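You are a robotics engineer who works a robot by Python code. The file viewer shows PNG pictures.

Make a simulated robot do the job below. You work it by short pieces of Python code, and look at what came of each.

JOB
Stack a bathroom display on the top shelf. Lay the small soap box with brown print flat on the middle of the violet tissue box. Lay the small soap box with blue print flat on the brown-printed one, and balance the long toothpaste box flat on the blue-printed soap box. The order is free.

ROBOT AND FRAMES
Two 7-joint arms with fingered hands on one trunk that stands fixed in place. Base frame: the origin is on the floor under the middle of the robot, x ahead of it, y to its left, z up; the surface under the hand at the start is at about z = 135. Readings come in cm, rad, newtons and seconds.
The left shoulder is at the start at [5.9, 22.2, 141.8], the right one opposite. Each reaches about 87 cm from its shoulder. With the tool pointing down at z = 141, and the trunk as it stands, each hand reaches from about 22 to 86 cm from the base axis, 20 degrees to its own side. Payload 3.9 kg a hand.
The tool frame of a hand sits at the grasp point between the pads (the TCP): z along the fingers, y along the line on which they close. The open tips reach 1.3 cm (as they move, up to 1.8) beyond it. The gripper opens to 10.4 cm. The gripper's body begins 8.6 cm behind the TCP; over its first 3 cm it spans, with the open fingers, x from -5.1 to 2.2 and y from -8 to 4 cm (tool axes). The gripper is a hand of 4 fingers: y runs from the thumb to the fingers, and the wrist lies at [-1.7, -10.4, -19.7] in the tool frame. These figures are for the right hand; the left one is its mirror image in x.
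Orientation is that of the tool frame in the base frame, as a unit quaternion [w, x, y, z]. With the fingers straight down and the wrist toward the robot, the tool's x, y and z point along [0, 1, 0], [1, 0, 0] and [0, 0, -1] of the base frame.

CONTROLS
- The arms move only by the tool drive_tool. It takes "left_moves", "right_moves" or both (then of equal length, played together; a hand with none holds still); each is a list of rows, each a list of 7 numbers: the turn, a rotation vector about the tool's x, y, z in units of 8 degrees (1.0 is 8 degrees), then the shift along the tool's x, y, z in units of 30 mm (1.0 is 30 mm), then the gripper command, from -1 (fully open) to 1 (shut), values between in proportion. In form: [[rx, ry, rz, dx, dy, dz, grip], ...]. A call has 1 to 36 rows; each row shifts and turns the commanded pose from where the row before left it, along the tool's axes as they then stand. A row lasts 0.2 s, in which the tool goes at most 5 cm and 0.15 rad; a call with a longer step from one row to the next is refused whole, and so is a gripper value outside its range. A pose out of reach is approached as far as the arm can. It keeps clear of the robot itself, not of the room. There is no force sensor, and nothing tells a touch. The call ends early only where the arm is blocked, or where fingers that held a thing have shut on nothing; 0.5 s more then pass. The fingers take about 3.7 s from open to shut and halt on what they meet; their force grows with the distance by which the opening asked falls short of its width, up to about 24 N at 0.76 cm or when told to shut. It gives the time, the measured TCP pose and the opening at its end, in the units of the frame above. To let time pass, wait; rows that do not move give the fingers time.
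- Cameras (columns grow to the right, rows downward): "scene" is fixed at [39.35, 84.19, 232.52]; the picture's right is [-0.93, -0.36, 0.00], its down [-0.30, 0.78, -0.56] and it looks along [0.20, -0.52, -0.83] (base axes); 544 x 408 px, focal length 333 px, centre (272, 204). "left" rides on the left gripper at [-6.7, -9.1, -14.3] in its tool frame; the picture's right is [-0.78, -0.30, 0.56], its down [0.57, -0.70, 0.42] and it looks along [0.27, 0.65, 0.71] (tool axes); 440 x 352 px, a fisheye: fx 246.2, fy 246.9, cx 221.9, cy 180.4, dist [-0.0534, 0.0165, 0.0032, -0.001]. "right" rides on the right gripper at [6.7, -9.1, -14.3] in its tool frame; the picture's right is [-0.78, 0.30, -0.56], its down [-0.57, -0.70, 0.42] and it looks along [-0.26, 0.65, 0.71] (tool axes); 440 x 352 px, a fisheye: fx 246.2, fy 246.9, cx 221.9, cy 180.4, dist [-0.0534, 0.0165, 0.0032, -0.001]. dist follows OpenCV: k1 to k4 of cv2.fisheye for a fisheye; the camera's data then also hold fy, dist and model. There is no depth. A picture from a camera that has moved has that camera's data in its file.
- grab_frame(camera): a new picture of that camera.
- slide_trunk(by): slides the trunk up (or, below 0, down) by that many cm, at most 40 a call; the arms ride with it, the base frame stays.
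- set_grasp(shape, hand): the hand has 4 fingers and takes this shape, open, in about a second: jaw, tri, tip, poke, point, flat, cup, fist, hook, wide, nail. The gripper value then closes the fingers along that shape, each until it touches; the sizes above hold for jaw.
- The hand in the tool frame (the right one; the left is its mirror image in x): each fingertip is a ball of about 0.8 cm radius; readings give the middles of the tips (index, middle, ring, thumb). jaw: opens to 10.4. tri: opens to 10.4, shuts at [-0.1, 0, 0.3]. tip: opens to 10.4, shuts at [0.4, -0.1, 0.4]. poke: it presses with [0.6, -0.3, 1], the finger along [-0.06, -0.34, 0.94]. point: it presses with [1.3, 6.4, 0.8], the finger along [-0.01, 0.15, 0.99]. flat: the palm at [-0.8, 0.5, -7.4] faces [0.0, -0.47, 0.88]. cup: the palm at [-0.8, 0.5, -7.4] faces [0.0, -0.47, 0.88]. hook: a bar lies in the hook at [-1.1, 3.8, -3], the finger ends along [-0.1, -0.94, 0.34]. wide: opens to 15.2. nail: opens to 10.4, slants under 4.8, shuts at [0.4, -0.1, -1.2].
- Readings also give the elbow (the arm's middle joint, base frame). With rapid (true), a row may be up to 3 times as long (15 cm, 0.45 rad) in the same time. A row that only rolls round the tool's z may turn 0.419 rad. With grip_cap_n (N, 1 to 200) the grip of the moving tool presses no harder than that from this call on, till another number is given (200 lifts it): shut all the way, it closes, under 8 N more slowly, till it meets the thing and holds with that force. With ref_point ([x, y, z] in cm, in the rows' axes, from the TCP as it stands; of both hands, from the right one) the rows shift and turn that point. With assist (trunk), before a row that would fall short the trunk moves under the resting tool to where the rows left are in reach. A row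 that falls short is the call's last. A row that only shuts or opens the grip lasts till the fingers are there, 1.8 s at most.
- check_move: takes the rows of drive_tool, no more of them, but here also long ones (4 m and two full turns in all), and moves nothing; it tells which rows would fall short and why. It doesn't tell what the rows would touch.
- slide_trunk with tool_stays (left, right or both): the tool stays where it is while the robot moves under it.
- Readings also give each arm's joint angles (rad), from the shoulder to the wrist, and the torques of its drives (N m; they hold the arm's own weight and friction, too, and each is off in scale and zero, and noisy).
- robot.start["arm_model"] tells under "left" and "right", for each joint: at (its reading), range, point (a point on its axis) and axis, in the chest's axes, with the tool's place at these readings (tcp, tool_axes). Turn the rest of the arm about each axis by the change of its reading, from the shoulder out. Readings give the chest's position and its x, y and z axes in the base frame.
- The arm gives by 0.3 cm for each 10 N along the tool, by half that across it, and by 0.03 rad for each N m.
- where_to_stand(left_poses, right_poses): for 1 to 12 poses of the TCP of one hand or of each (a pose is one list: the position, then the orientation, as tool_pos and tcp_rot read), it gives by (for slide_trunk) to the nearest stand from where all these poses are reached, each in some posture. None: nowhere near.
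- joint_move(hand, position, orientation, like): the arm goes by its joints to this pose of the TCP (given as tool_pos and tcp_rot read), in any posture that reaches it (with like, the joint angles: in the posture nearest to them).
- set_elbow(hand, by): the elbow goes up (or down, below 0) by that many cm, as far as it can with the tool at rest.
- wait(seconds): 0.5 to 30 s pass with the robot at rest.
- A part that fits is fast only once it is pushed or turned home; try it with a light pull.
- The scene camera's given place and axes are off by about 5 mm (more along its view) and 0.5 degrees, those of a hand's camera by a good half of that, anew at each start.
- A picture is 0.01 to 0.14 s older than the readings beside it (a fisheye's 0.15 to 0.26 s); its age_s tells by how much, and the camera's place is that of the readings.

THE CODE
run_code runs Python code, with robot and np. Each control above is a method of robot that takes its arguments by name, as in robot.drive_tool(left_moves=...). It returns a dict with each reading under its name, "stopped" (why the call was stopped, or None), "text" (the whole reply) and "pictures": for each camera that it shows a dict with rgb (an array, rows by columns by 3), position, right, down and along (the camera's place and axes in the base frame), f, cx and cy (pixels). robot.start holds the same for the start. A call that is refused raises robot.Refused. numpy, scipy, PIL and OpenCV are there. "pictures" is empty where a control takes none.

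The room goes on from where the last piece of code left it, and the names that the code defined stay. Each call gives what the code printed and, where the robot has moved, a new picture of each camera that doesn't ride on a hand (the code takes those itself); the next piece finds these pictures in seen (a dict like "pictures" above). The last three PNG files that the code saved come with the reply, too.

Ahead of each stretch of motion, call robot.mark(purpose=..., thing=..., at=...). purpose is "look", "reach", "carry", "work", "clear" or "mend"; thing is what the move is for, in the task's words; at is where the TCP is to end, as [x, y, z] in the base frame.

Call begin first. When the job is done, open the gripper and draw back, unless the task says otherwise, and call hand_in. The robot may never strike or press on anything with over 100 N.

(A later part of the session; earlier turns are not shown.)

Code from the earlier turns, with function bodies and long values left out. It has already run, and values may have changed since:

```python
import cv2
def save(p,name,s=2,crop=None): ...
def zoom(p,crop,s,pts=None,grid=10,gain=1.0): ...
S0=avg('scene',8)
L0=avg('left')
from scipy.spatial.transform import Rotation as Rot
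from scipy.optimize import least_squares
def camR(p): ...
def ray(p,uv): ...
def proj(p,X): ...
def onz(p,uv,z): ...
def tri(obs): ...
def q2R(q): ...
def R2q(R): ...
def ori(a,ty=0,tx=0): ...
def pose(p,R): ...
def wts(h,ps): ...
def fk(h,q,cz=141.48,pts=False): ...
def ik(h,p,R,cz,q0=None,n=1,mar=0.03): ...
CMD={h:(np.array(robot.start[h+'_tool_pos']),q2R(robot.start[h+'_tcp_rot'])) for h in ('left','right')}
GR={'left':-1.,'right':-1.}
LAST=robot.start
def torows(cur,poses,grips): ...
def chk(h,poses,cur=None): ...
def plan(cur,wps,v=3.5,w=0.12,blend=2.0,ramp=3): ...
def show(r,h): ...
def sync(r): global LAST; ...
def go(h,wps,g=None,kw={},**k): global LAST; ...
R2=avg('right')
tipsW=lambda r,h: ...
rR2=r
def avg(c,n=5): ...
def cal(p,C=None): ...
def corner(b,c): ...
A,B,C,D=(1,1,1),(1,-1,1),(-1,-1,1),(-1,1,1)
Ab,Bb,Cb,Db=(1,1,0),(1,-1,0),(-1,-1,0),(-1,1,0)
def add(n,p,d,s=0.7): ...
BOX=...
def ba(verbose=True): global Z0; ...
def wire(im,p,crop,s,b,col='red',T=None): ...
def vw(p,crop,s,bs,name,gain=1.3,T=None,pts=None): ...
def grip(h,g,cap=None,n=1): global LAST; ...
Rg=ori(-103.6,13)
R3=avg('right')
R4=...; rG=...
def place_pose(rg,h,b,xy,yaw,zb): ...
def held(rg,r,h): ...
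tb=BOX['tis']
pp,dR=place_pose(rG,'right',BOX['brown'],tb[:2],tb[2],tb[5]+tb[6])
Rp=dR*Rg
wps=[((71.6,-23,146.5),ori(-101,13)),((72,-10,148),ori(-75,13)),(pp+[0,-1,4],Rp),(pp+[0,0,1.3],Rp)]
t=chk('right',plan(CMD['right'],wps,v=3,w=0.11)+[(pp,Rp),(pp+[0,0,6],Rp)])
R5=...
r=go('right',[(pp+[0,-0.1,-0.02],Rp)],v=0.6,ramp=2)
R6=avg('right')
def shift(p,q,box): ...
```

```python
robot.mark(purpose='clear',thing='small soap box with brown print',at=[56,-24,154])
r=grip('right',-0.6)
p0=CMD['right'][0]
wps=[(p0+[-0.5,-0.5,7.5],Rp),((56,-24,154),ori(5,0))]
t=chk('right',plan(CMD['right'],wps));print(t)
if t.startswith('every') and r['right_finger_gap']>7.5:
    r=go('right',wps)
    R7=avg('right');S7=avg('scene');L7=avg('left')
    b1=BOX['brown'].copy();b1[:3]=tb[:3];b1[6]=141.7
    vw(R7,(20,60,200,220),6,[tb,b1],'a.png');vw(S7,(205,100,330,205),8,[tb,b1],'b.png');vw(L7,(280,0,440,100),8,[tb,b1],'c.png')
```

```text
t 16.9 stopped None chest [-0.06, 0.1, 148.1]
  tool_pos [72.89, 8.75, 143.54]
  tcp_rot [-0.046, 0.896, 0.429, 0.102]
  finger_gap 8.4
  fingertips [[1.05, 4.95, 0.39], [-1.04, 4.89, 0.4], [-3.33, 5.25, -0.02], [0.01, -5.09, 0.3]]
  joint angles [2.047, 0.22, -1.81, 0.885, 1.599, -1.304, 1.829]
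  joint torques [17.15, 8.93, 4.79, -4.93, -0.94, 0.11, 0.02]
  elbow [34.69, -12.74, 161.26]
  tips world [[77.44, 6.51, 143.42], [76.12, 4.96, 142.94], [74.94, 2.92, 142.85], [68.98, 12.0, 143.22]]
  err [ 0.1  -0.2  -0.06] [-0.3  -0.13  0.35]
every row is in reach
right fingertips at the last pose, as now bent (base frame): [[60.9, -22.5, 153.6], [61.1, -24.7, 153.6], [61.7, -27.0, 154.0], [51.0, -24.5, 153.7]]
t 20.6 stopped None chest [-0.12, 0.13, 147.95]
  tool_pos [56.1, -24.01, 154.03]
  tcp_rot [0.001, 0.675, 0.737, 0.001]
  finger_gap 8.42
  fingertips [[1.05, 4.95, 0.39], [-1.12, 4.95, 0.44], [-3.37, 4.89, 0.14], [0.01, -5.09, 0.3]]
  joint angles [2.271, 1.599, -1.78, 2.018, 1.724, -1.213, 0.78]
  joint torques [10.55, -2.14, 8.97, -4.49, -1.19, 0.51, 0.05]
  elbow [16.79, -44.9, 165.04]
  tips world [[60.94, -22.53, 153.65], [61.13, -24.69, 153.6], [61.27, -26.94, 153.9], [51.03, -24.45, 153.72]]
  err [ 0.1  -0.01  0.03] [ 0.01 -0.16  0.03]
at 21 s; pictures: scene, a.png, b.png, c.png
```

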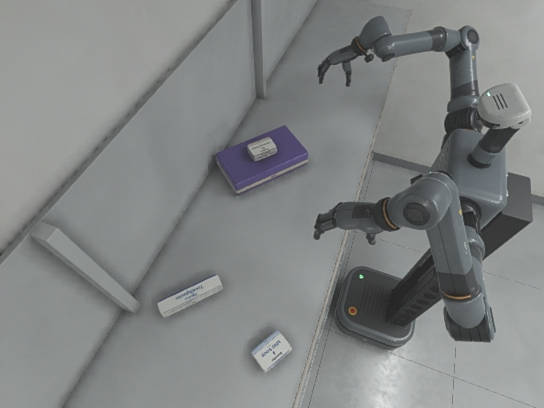

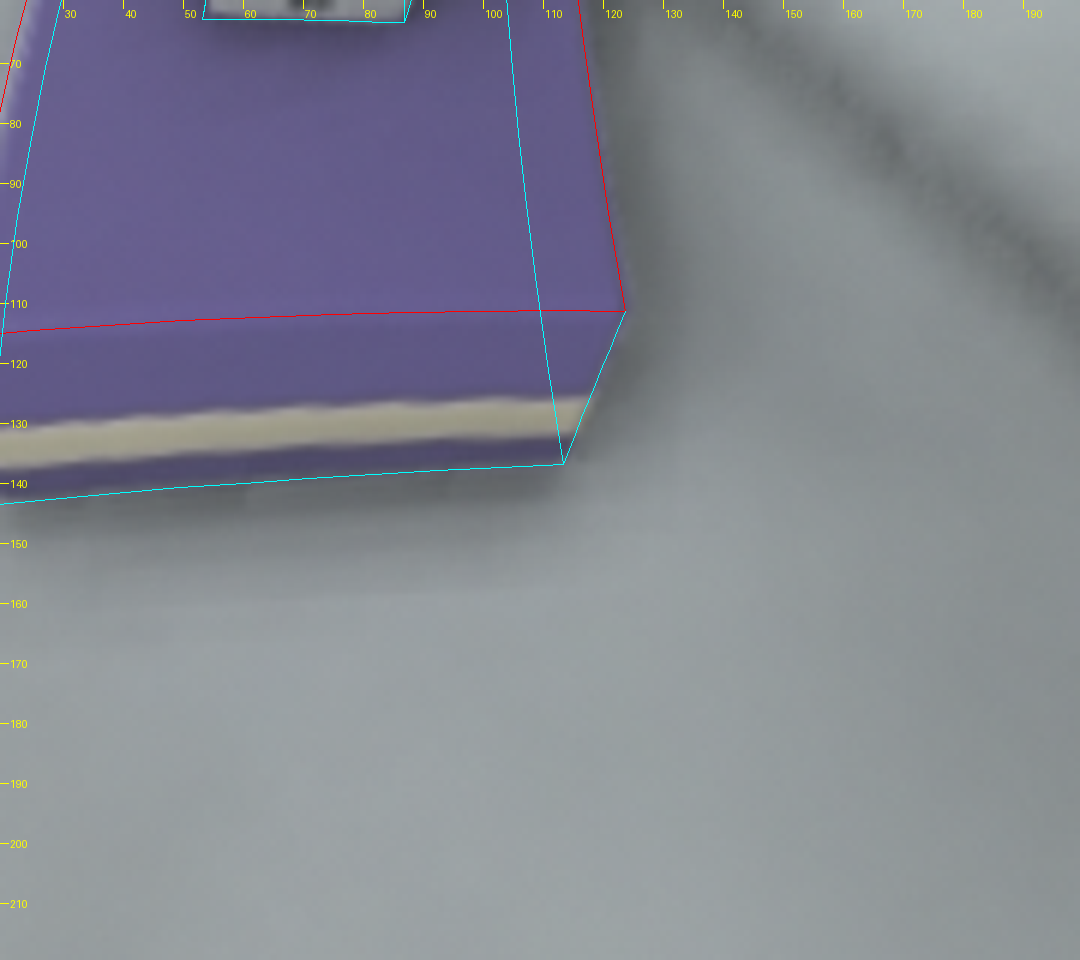

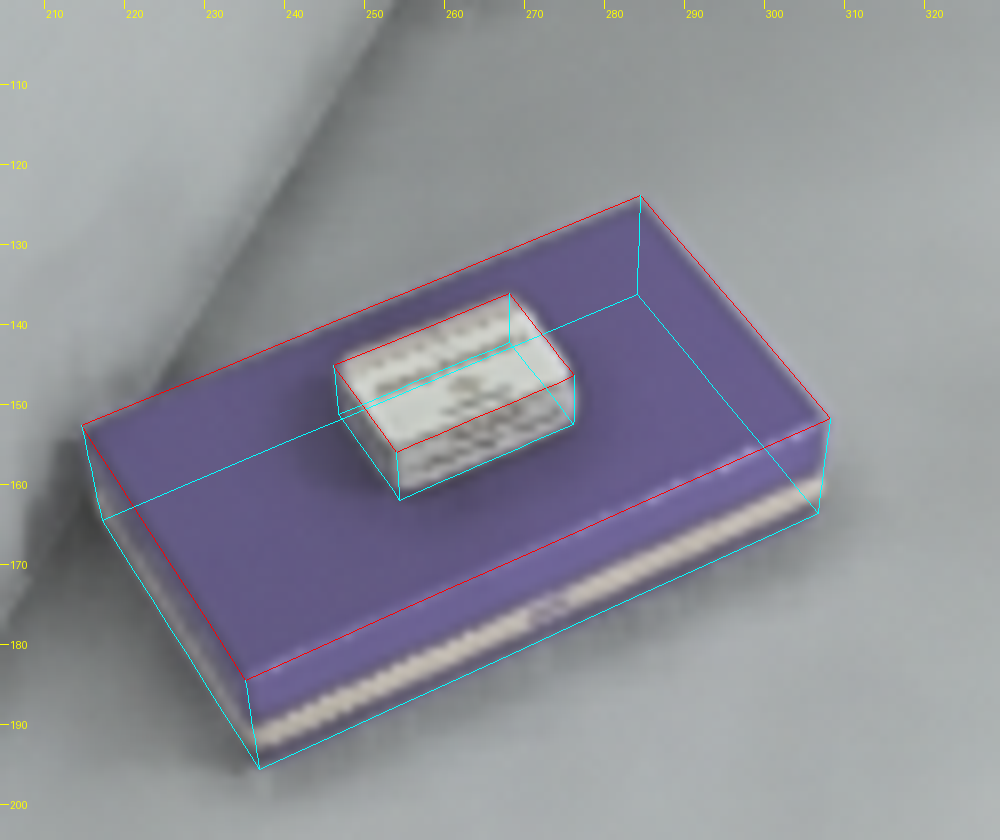

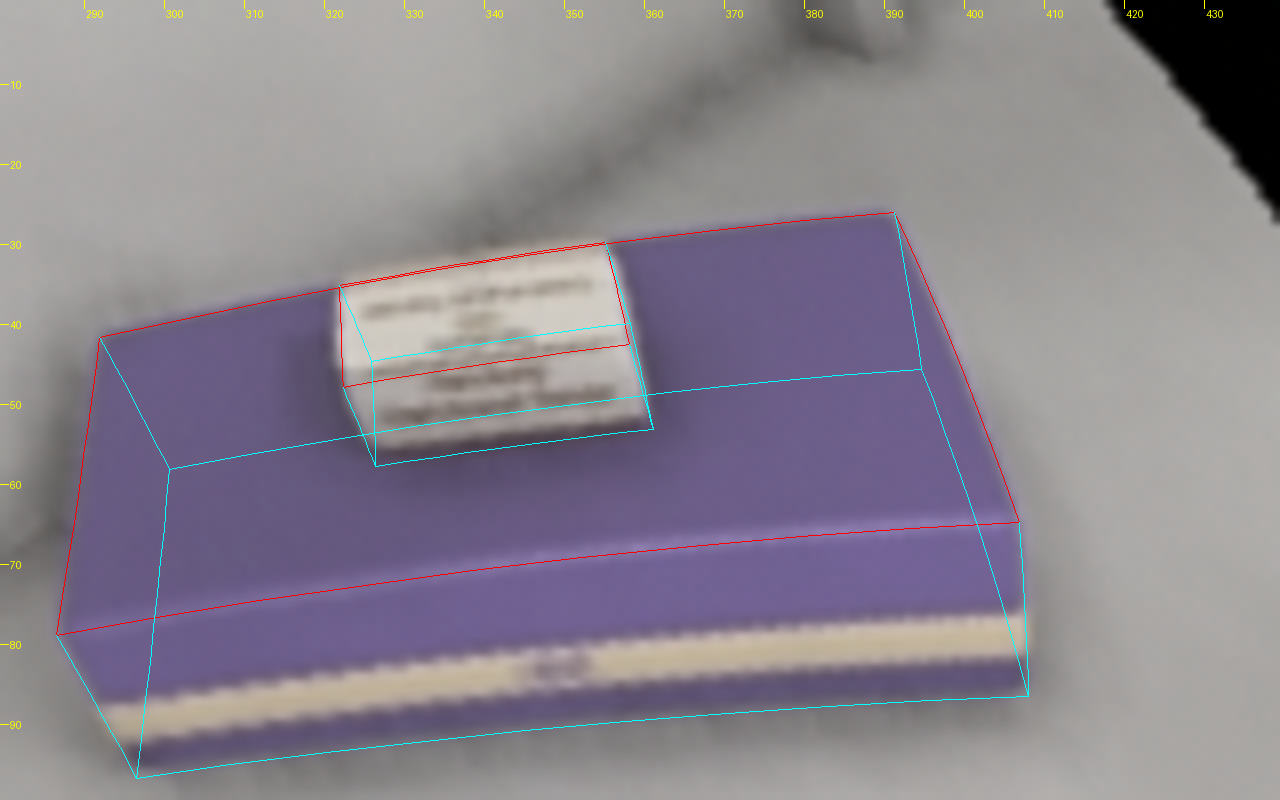

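```python
vw(R7,(20,0,140,90),10,[b1],'a.png')
bp=np.array([45.4,69.2,137.0]);sp=np.array([72.5,8.3,147.1]);tp=np.array([73.2,63.7,137.3])
for t in (-5,0,5,10):
  for tt in (40,48):
    Rb=ori(-30.6,t);Rs=ori(-39.3,t);Rt=ori(-41,tt);Rt2=ori(-39.3,tt)
    print(t,tt,chk('left',[(bp+[-1,-2,14],Rb),(bp+[0,0,6],Rb),(bp,Rb),(bp+[1,-2,10],Rb),((62,40,151),Rb),(sp+[0,0,4],Rs),(sp,Rs),(sp+[0,0,6],Rs),((70,35,152),ori(-40,25)),(tp+[-2,-2,7],Rt),(tp,Rt),(tp+[-2,-3,8],Rt),((70,35,154),Rt),(sp+[0,0,7],Rt2),(sp+[0,0,3.5],Rt2)]).split('\n')[0])
```

```text
-5 40 every row is in reach
-5 48 every row is in reach
0 40 every row is in reach
0 48 every row is in reach
5 40 every row is in reach
5 48 every row is in reach
10 40 every row is in reach
10 48 every row is in reach
at 21 s; pictures: scene, a.png
```

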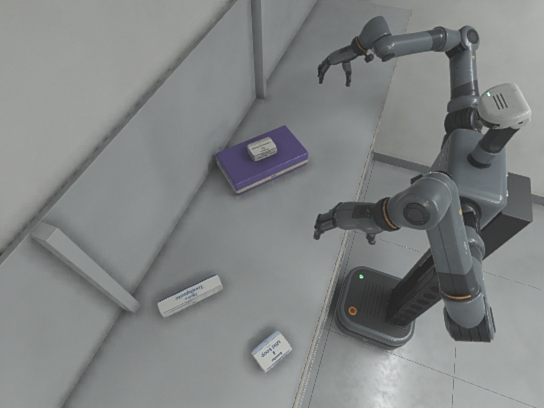

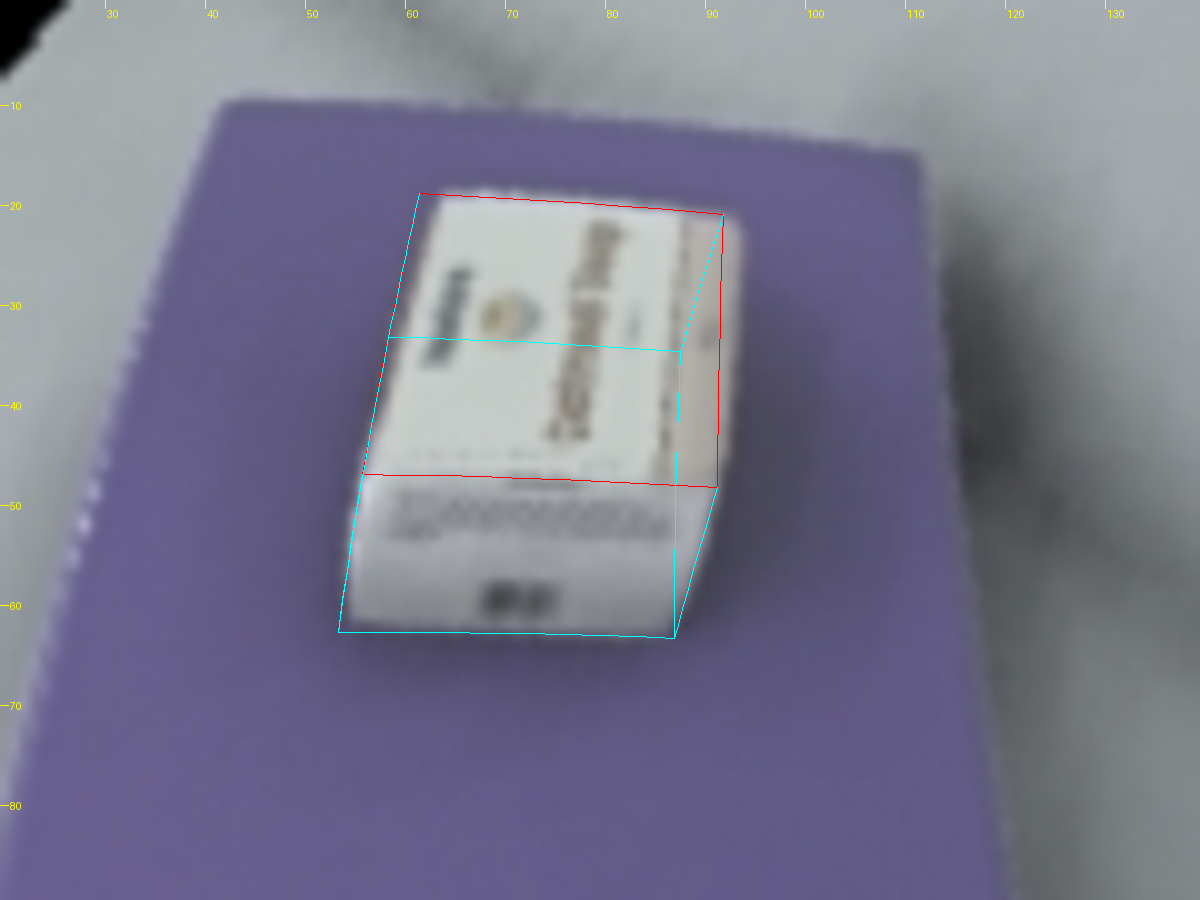

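```python
Rb=ori(-30.6,0)
robot.mark(purpose='reach',thing='small soap box with blue print',at=[45.4,69.2,143.5])
r=go('left',[(bp+[-0.7,-2,12],Rb),(bp+[0,0,6.5],Rb)],g=-0.7);r8=r
L8=avg('left');S8=avg('scene')
BOX['tooth']=np.array([73.2,63.7,48.8,18.3,4.0,3.6,Z0])
vw(L8,(0,0,440,352),3,[BOX['blue'],BOX['tooth']],'a.png',pts=tipsW(r,'left'))
zoom(L8,(170,150,310,335),7,gain=1.3,pts=proj(cal(L8),tipsW(r,'left'))).save('b.png')
```

```text
t 25.3 stopped None chest [0.06, -0.11, 148.1]
  tool_pos [45.11, 69.18, 143.74]
  tcp_rot [0.0, 0.867, 0.498, 0.001]
  finger_gap 8.7
  fingertips [[-1.14, 5.09, 0.36], [1.1, 5.21, 0.37], [3.43, 5.2, 0.05], [0.02, -5.4, 0.34]]
  joint angles [0.667, 1.587, -0.054, 0.819, 1.799, -1.719, -0.984]
  joint torques [6.84, 16.68, 7.18, 2.56, 0.12, 0.26, 0.12]
  elbow [15.8, 50.03, 152.11]
  tips world [[48.93, 65.63, 143.38], [50.17, 67.51, 143.38], [51.33, 69.52, 143.7], [40.46, 71.92, 143.39]]
  err [-0.29 -0.02  0.24] [ 0.06 -0.1   0.35]
at 25 s; pictures: scene, a.png, b.png
```

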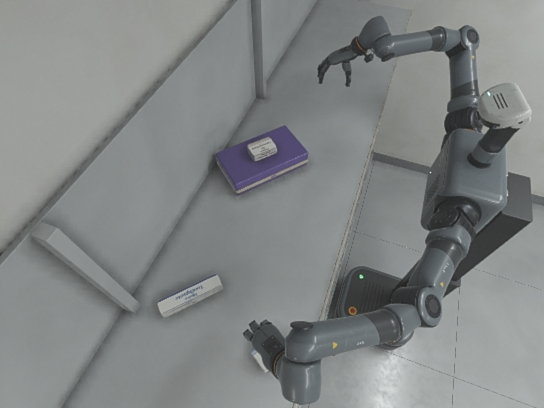

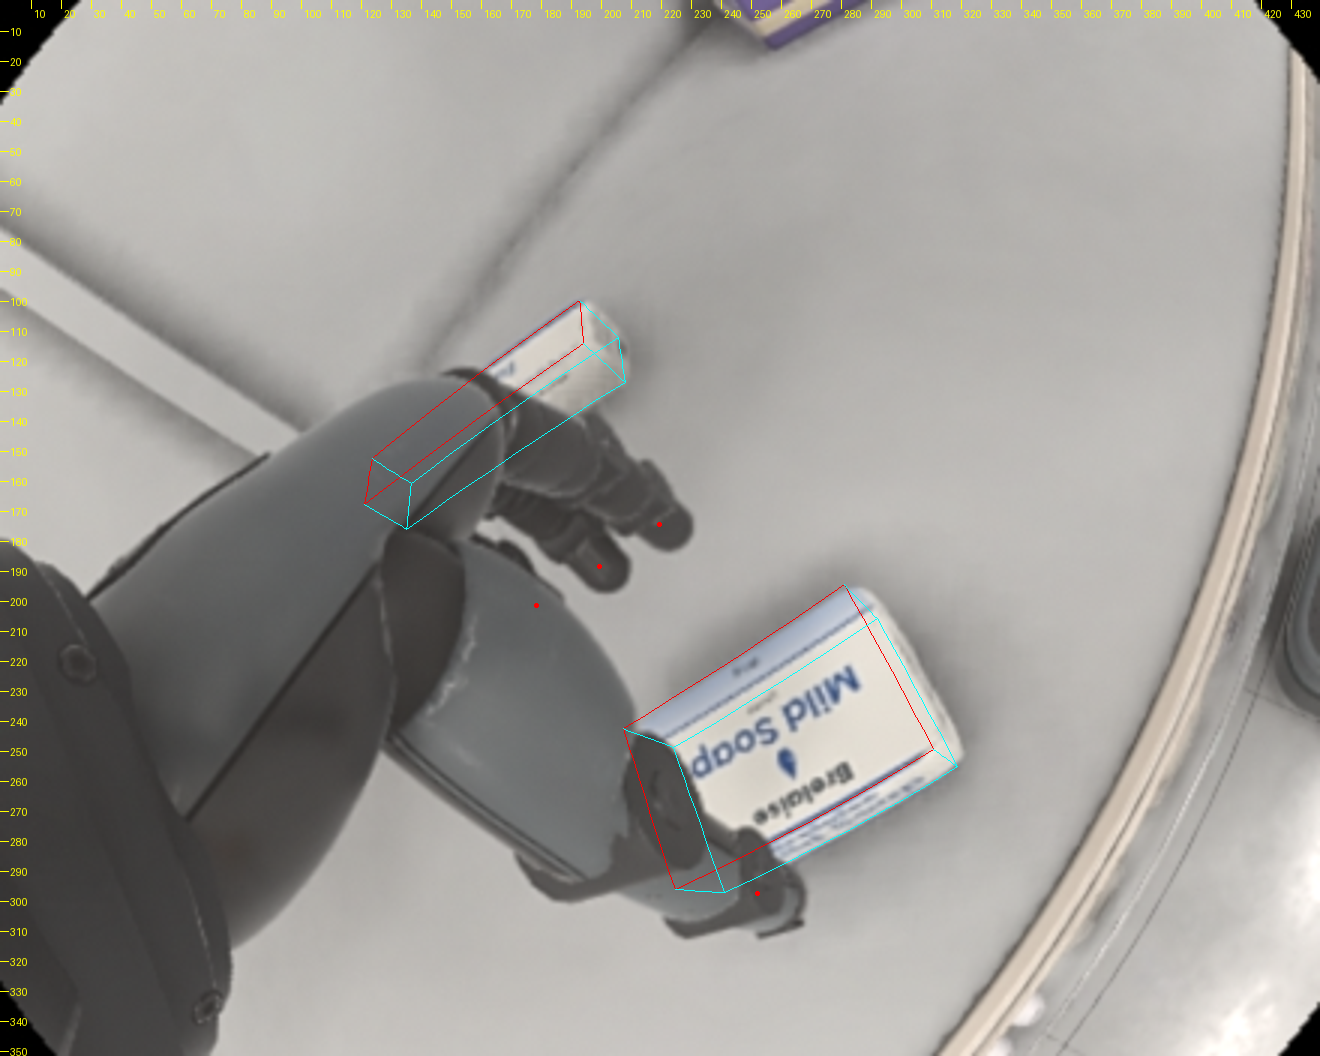

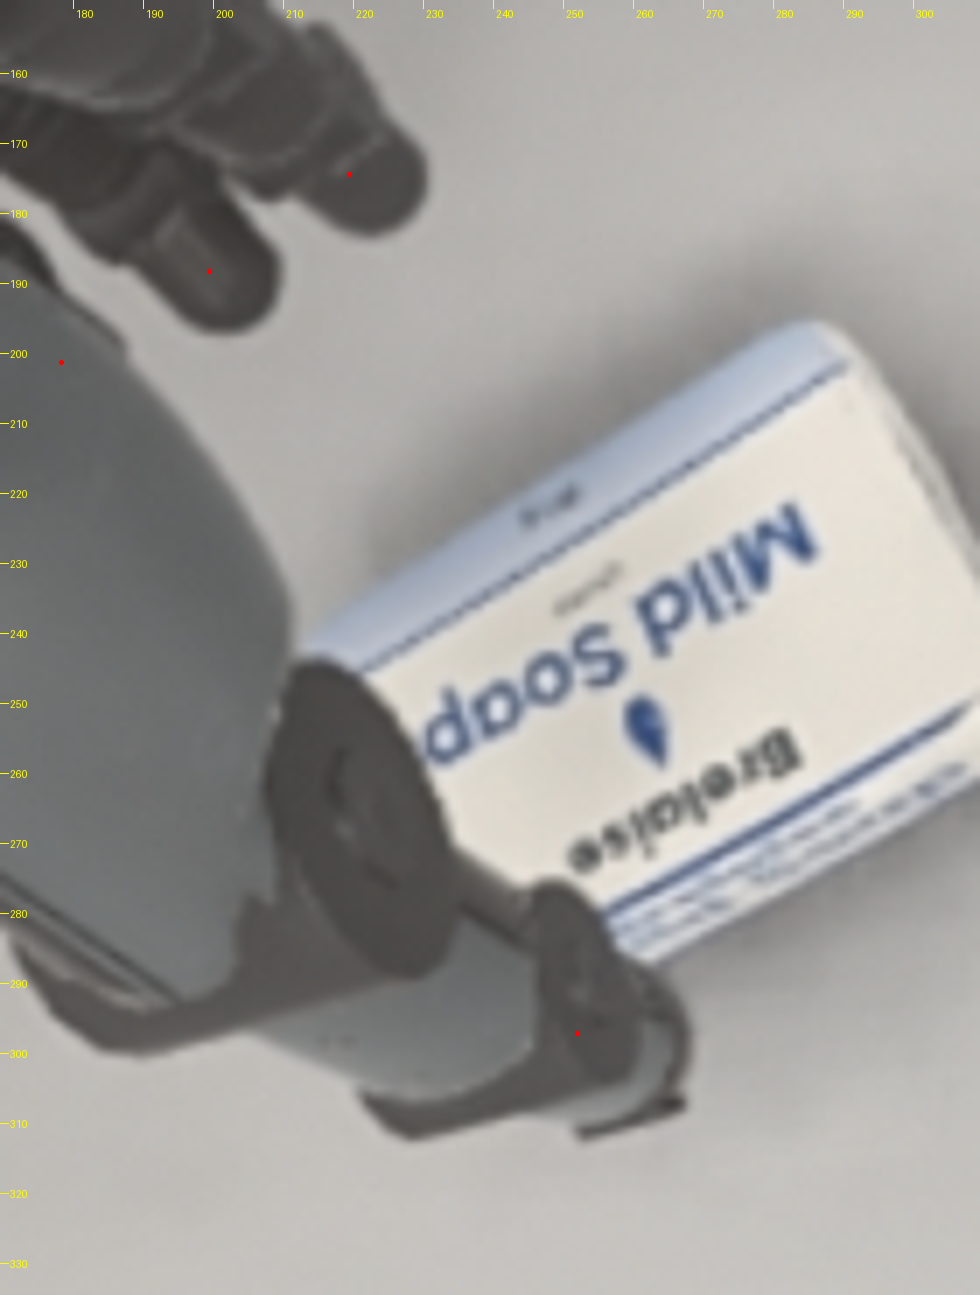

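```python
zoom(L8,(255,185,335,290),10,gain=1.1).save('a.png')
zoom(L8,(155,90,220,145),16,gain=1.2).save('b.png')
zoom(L7,(150,165,220,205),14,gain=1.3).save('c.png')
```

```text
at 25 s; pictures: a.png, b.png, c.png
```

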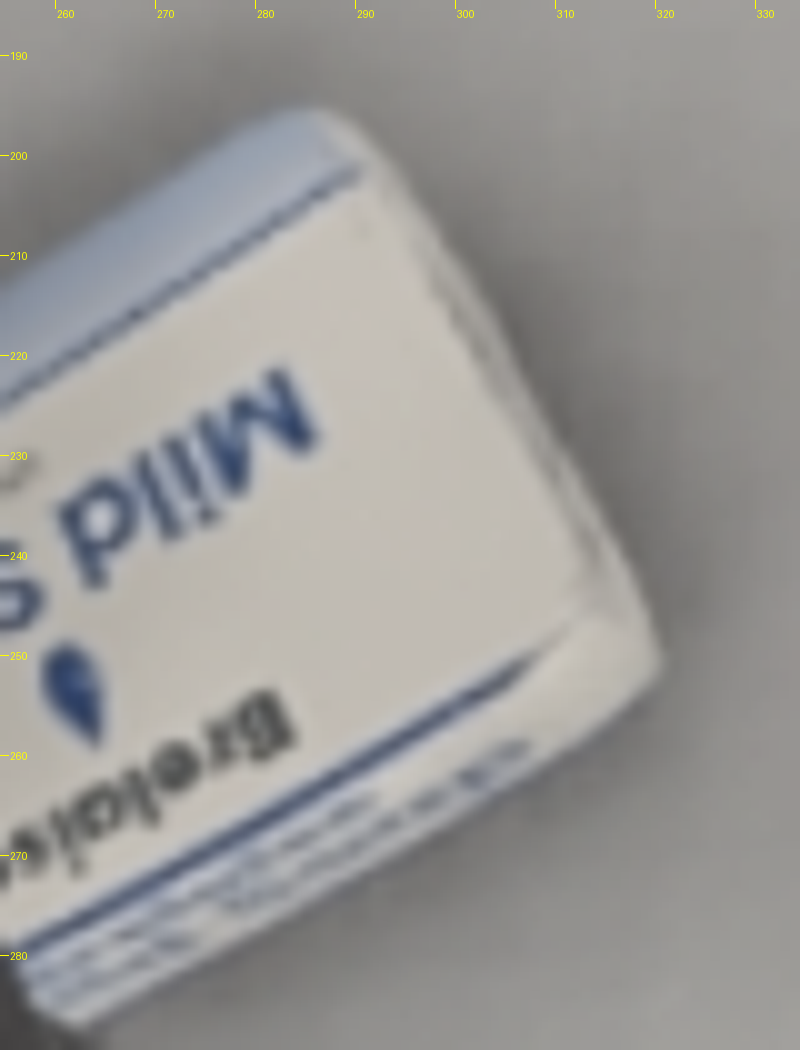

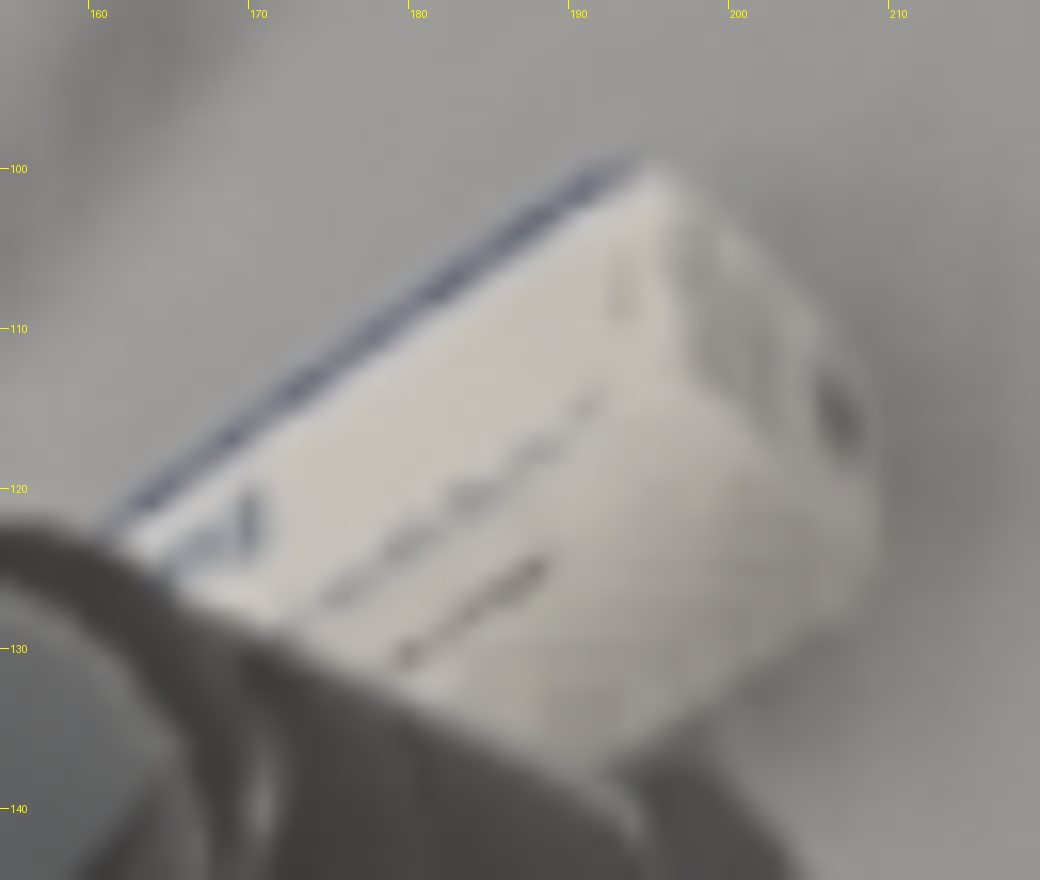

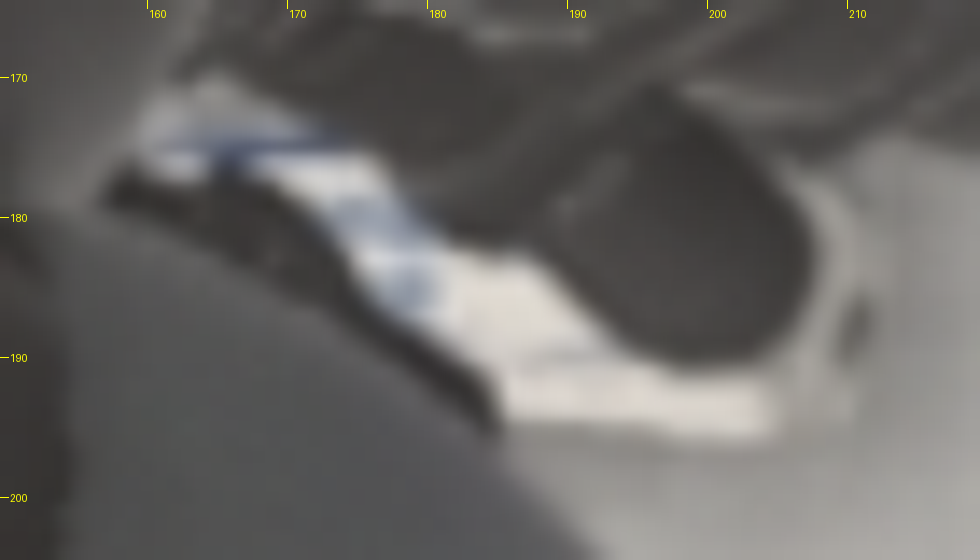

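```python
PTS=[(R2,tipsW(rR2,'right')[0],(225,174.2),1.5),(R2,tipsW(rR2,'right')[1],(244.5,188.8),1.5),(L8,tipsW(r8,'left')[0],(220.4,175),1.5),(L8,tipsW(r8,'left')[1],(200,188.8),1.5)]
add('blue',L8,{C:(285.5,192.5),D:(315.5,247.5),Db:(322.5,252.5)},1.1)
add('tooth',S0,{B:(156.5,301.5),C:(216.3,272.8),D:(221.3,284.7),A:(160.7,314),Ab:(163.5,318),Db:(223.3,288.5)})
add('tooth',L8,{C:(195,97.5),D:(196,112.5),Cb:(208.7,112),Db:(210,126.5)},1.1)
add('tis',R7,{A:(41.5,9.2),B:(111.7,14.5),C:(124.3,111),Cb:(113,137)},1)
add('tis',R5,{B:(118,113),A:(13,236)},1.2)
add('tis',L8,{Ab:(257,16.7)},1.2)
ba()
vw(L8,(200,180,335,300),8,[BOX['blue']],'a.png',gain=1.1);vw(S0,(240,320,300,380),14,[BOX['blue']],'b.png',gain=1.1);vw(L0,(135,255,205,315),12,[BOX['blue']],'c.png',gain=1.1)
```

```text
rms 0.555828006593844 {'scene': array([ 0.04,  0.14,  0.14, -0.44, -0.08,  0.06]), 'left': array([-0.09, -0.02,  0.35, -0.27, -0.28, -0.14]), 'right': array([ 0.13,  0.07,  0.19,  0.05, -0.01, -0.07])}
tis [ 72.54   8.56  50.71  29.79  16.75   6.66 134.89] +- [0.11 0.1  0.18 0.09 0.09 0.1  0.19]
brown [ 71.3  -23.75 -13.64   8.99   5.92   3.1  134.89] +- [0.1  0.13 0.72 0.14 0.15 0.18 0.19]
blue [ 45.43  69.21  59.54   9.24   6.21   2.96 134.89] +- [0.19 0.12 0.72 0.17 0.14 0.3  0.19]
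tooth [ 72.8   63.48  48.55  18.35   3.97   3.77 134.89] +- [0.24 0.14 0.56 0.17 0.17 0.19 0.19]
at 25 s; pictures: a.png, b.png, c.png
```

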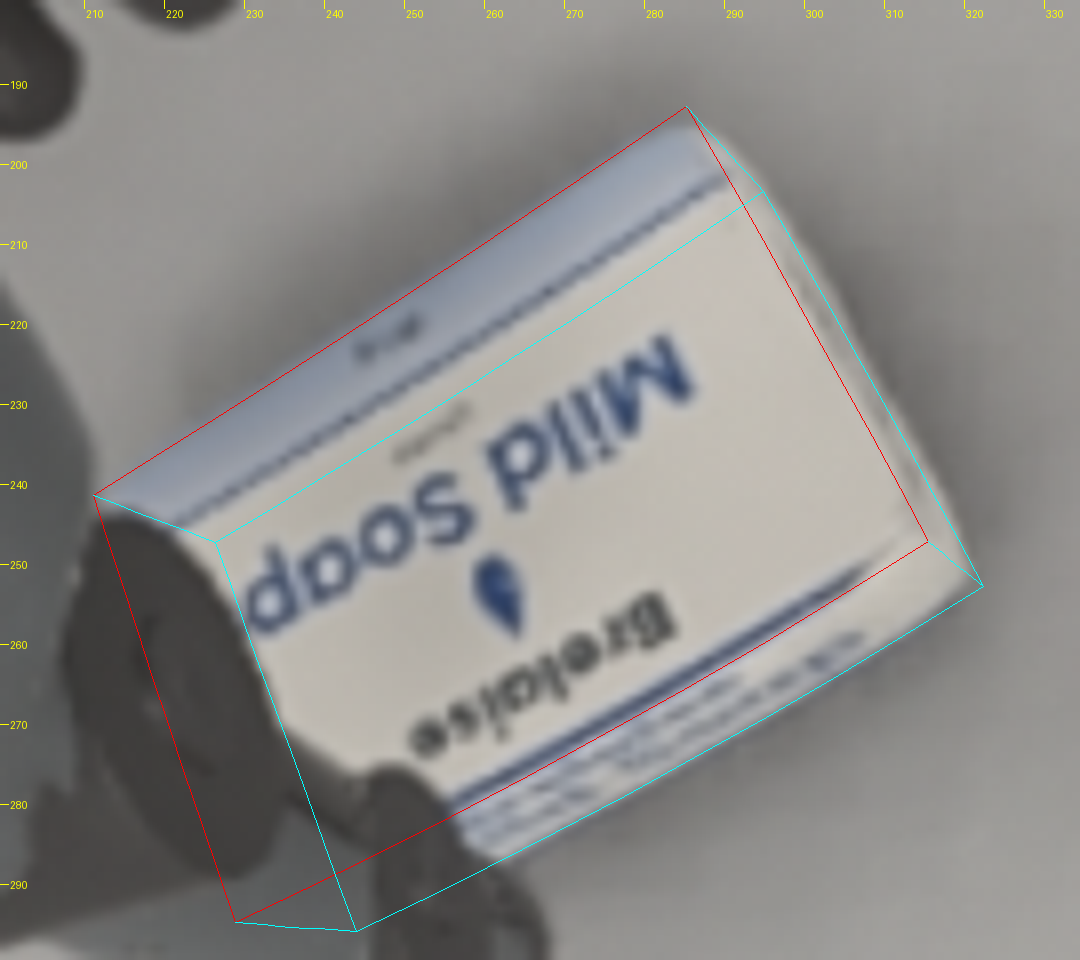

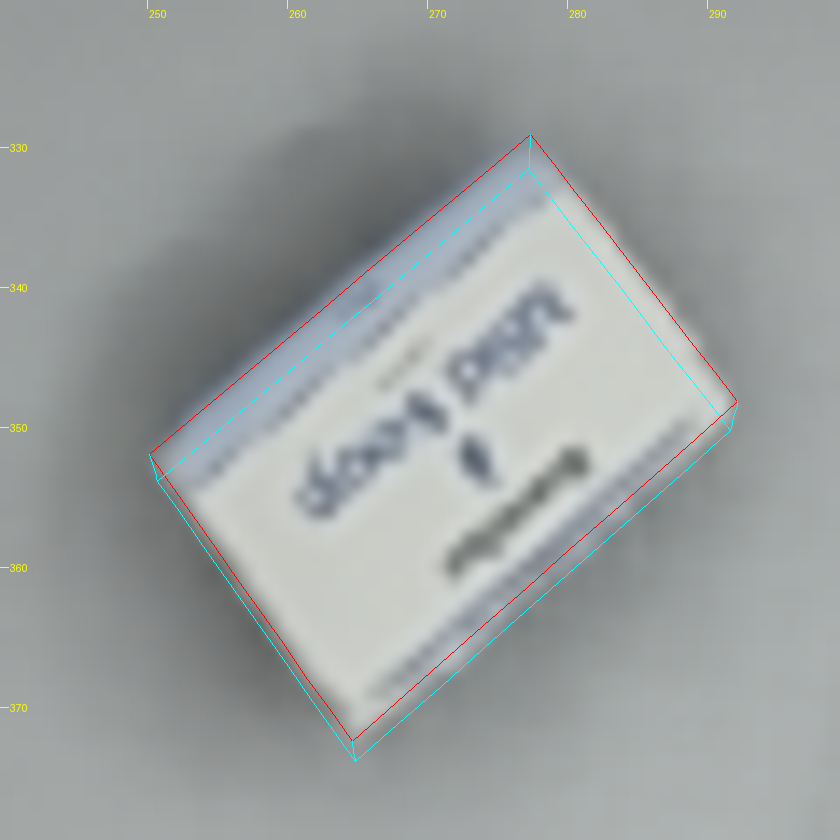

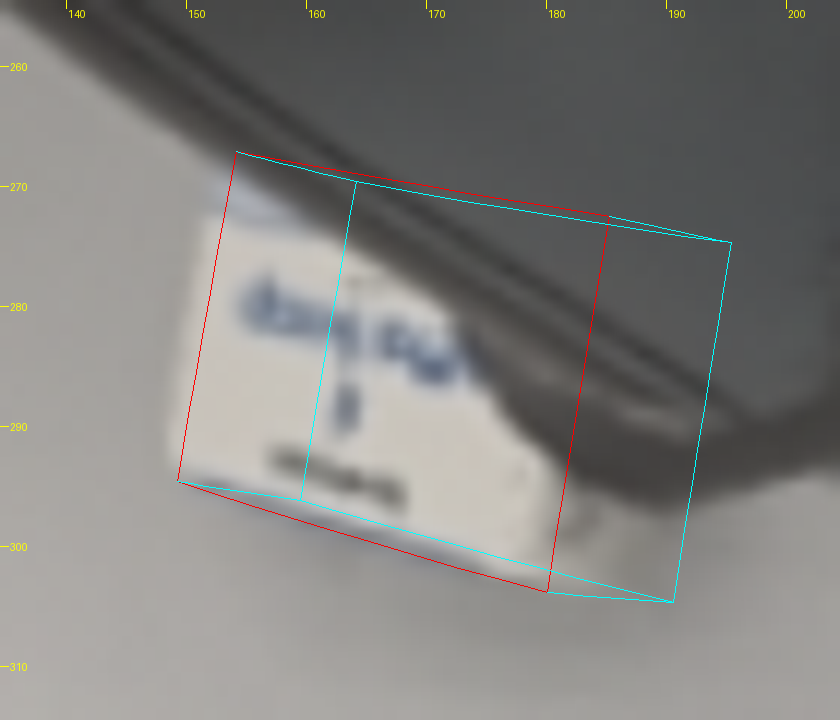

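```python
Rb=ori(-30.7,0)
robot.mark(purpose='reach',thing='small soap box with blue print',at=[45.4,68.85,136.9])
r=go('left',[((45.42,68.85,136.85),Rb)],v=2,ramp=2)
L9=avg('left');vw(L9,(130,130,330,320),5,[BOX['blue']],'a.png',pts=tipsW(r,'left'),gain=1.1)
if not r['stopped']:
    r=grip('left',1,cap=12)
    rG2=r;L10=avg('left');vw(L10,(130,130,330,320),5,[BOX['blue']],'b.png',pts=tipsW(r,'left'),gain=1.1)
    print(shift(L9,L10,(215,180,270,220)))
```

```text
t 26.9 stopped None chest [0.08, -0.1, 148.09]
  tool_pos [45.22, 68.72, 137.13]
  tcp_rot [-0.001, 0.869, 0.495, -0.001]
  finger_gap 8.7
  fingertips [[-1.14, 5.09, 0.36], [1.1, 5.21, 0.37], [3.43, 5.2, 0.05], [0.02, -5.4, 0.34]]
  joint angles [0.304, 1.574, 0.094, 0.953, 1.918, -1.564, -1.007]
  joint torques [7.06, 18.43, 8.34, 1.74, -0.14, 0.3, 0.11]
  elbow [13.09, 50.8, 149.72]
  tips world [[49.02, 65.14, 136.76], [50.26, 67.01, 136.74], [51.44, 69.02, 137.06], [40.58, 71.49, 136.8]]
  err [-0.2  -0.13  0.28] [0.04 0.16 0.03]
t 29.3 stopped None chest [0.04, -0.09, 148.1]
  tool_pos [45.31, 68.74, 137.05]
  tcp_rot [-0.001, 0.869, 0.495, -0.001]
  finger_gap 5.63
  fingertips [[-1.03, 3.54, 0.42], [1.07, 3.74, 0.37], [3.27, 3.69, -0.07], [-0.05, -3.66, 0.31]]
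  joint angles [0.318, 1.571, 0.087, 0.951, 1.913, -1.566, -1.005]
  joint torques [6.92, 18.48, 8.42, 1.51, -0.05, 0.27, 0.11]
  elbow [12.71, 50.75, 149.6]
  tips world [[47.83, 66.05, 136.62], [49.07, 67.75, 136.67], [50.15, 69.67, 137.11], [42.14, 70.56, 136.75]]
  err [-0.11 -0.11  0.2 ] [0.04 0.16 0.03]
(array([0.28, 2.14]), 0.996)
at 29 s; pictures: scene, a.png, b.png
```

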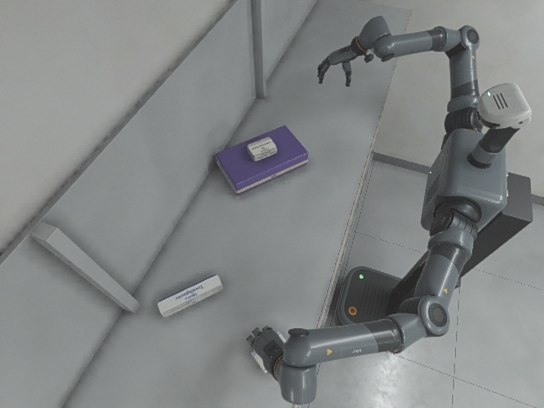

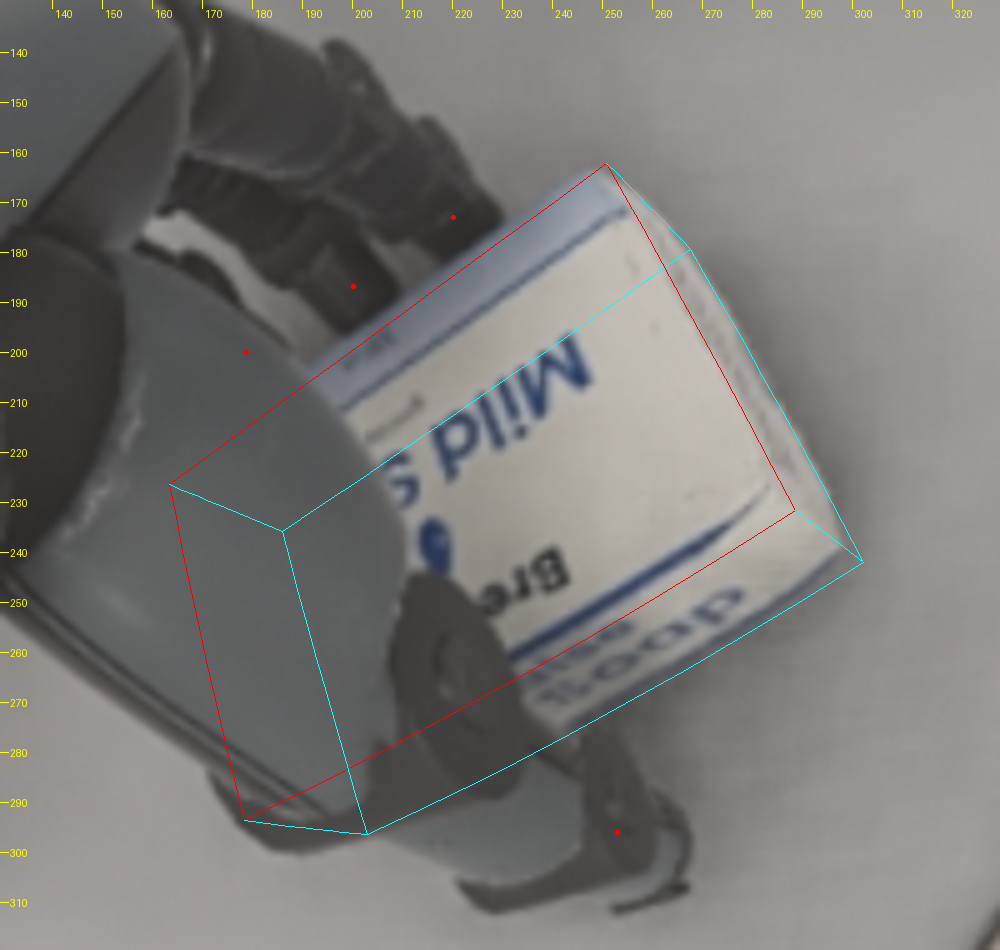

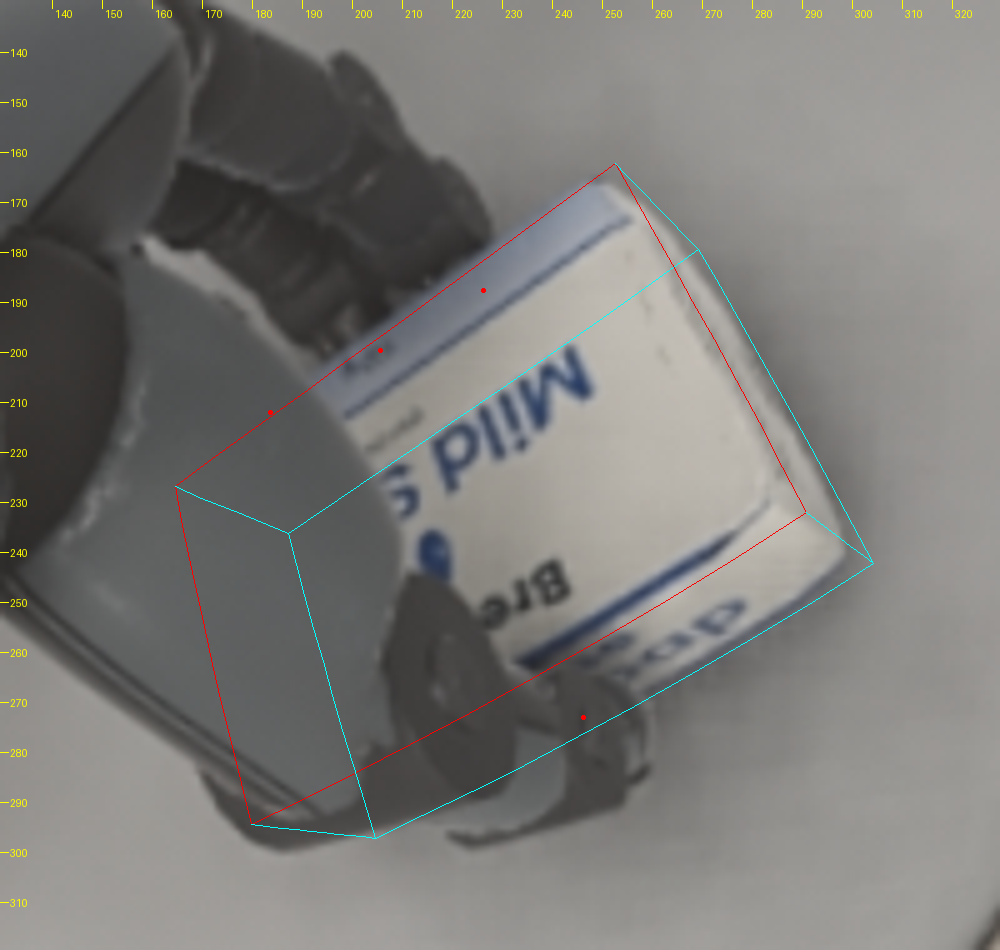

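```python
def fitbox(b0,obs,free=(0,1,2,6)):
    def mk(x):
        b=b0.copy();b[list(free)]=x;return b
    s=least_squares(lambda x:np.concatenate([proj(cal(p),corner(mk(x),c))[0]-uv for p,d in obs for c,uv in d.items()]),b0[list(free)])
    print('fit',mk(s.x),'rms',np.sqrt(np.mean(s.fun**2)));return mk(s.x)
b1[3:6]=BOX['brown'][3:6]
b1=fitbox(b1,[(R7,{A:(63.5,18.3),B:(93.8,21),C:(92,48.3),D:(56,46.7),Db:(53.8,62.3),Cb:(87.3,62.8)}),(S7,{B:(246.3,144),C:(268.5,135.3),D:(276,146),A:(253.8,155),Ab:(254,161),Db:(276,151.8)}),(L7,{B:(321.3,34.3),C:(355.5,29),D:(358.3,41.3),A:(321.5,46),Ab:(326,56),Db:(361,51.3)})],range(7))
pp,dR=place_pose(rG2,'left',BOX['blue'],b1[:2],b1[2],b1[5]+b1[6]);Rp=dR*Rb;print(pp)
p0=CMD['left'][0]
wps=[(p0+[0.5,-1.5,8],Rb),((61,41,150),ori(-35)),(pp+[-1,3,4.5],Rp),(pp+[0,0,1.3],Rp)]
pl=plan(CMD['left'],wps);t=chk('left',pl+[(pp,Rp),(pp+[0,0,6],Rp)]);print(len(pl),t)
if t.startswith('every'):
    robot.mark(purpose='carry',thing='small soap box with blue print',at=pp.tolist())
    r=go('left',wps);r11=r
    R11=avg('right');S11=avg('scene');L11=avg('left')
    for p,crop,s,n in [(L11,(130,110,380,330),5,'a.png'),(S11,(205,100,330,205),8,'b.png'),(R11,(20,0,140,90),10,'c.png')]:
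        im=zoom(p,crop,s,gain=1.2);wire(im,p,crop,s,b1,'yellow');wire(im,p,crop,s,BOX['blue'],T=held(rG2,r,'left'));im.save(n)
    print(shift(L10,L11,(215,180,270,220)))
```

```text
fit [ 72.61   8.36  49.21   9.14   5.86   3.06 142.  ] rms 0.37636922879147544
[ 72.41   7.92 147.22]
25 every row is in reach
left fingertips at the last pose, as now bent (base frame): [[74.4, 4.8, 153.0], [75.9, 6.4, 153.0], [77.3, 8.0, 153.4], [69.6, 10.4, 153.1]]
t 34.8 stopped None chest [0.03, -0.12, 147.97]
  tool_pos [72.4, 7.92, 148.78]
  tcp_rot [-0.001, 0.909, 0.417, -0.001]
  finger_gap 5.63
  fingertips [[-1.03, 3.54, 0.42], [1.07, 3.74, 0.37], [3.27, 3.69, -0.07], [-0.05, -3.66, 0.31]]
  joint angles [1.504, 0.637, -0.714, 1.11, 1.337, -1.436, 0.009]
  joint torques [16.39, 6.68, 9.22, 2.32, -1.11, 0.79, 0.09]
  elbow [37.09, 29.12, 152.74]
  tips world [[74.41, 4.83, 148.35], [75.93, 6.29, 148.4], [77.33, 7.99, 148.84], [69.59, 10.27, 148.48]]
  err [-0.01 -0.    0.26] [0.06 0.15 0.31]
(array([-0.21,  0.18]), 0.988)
at 35 s; pictures: scene, a.png, b.png, c.png
```

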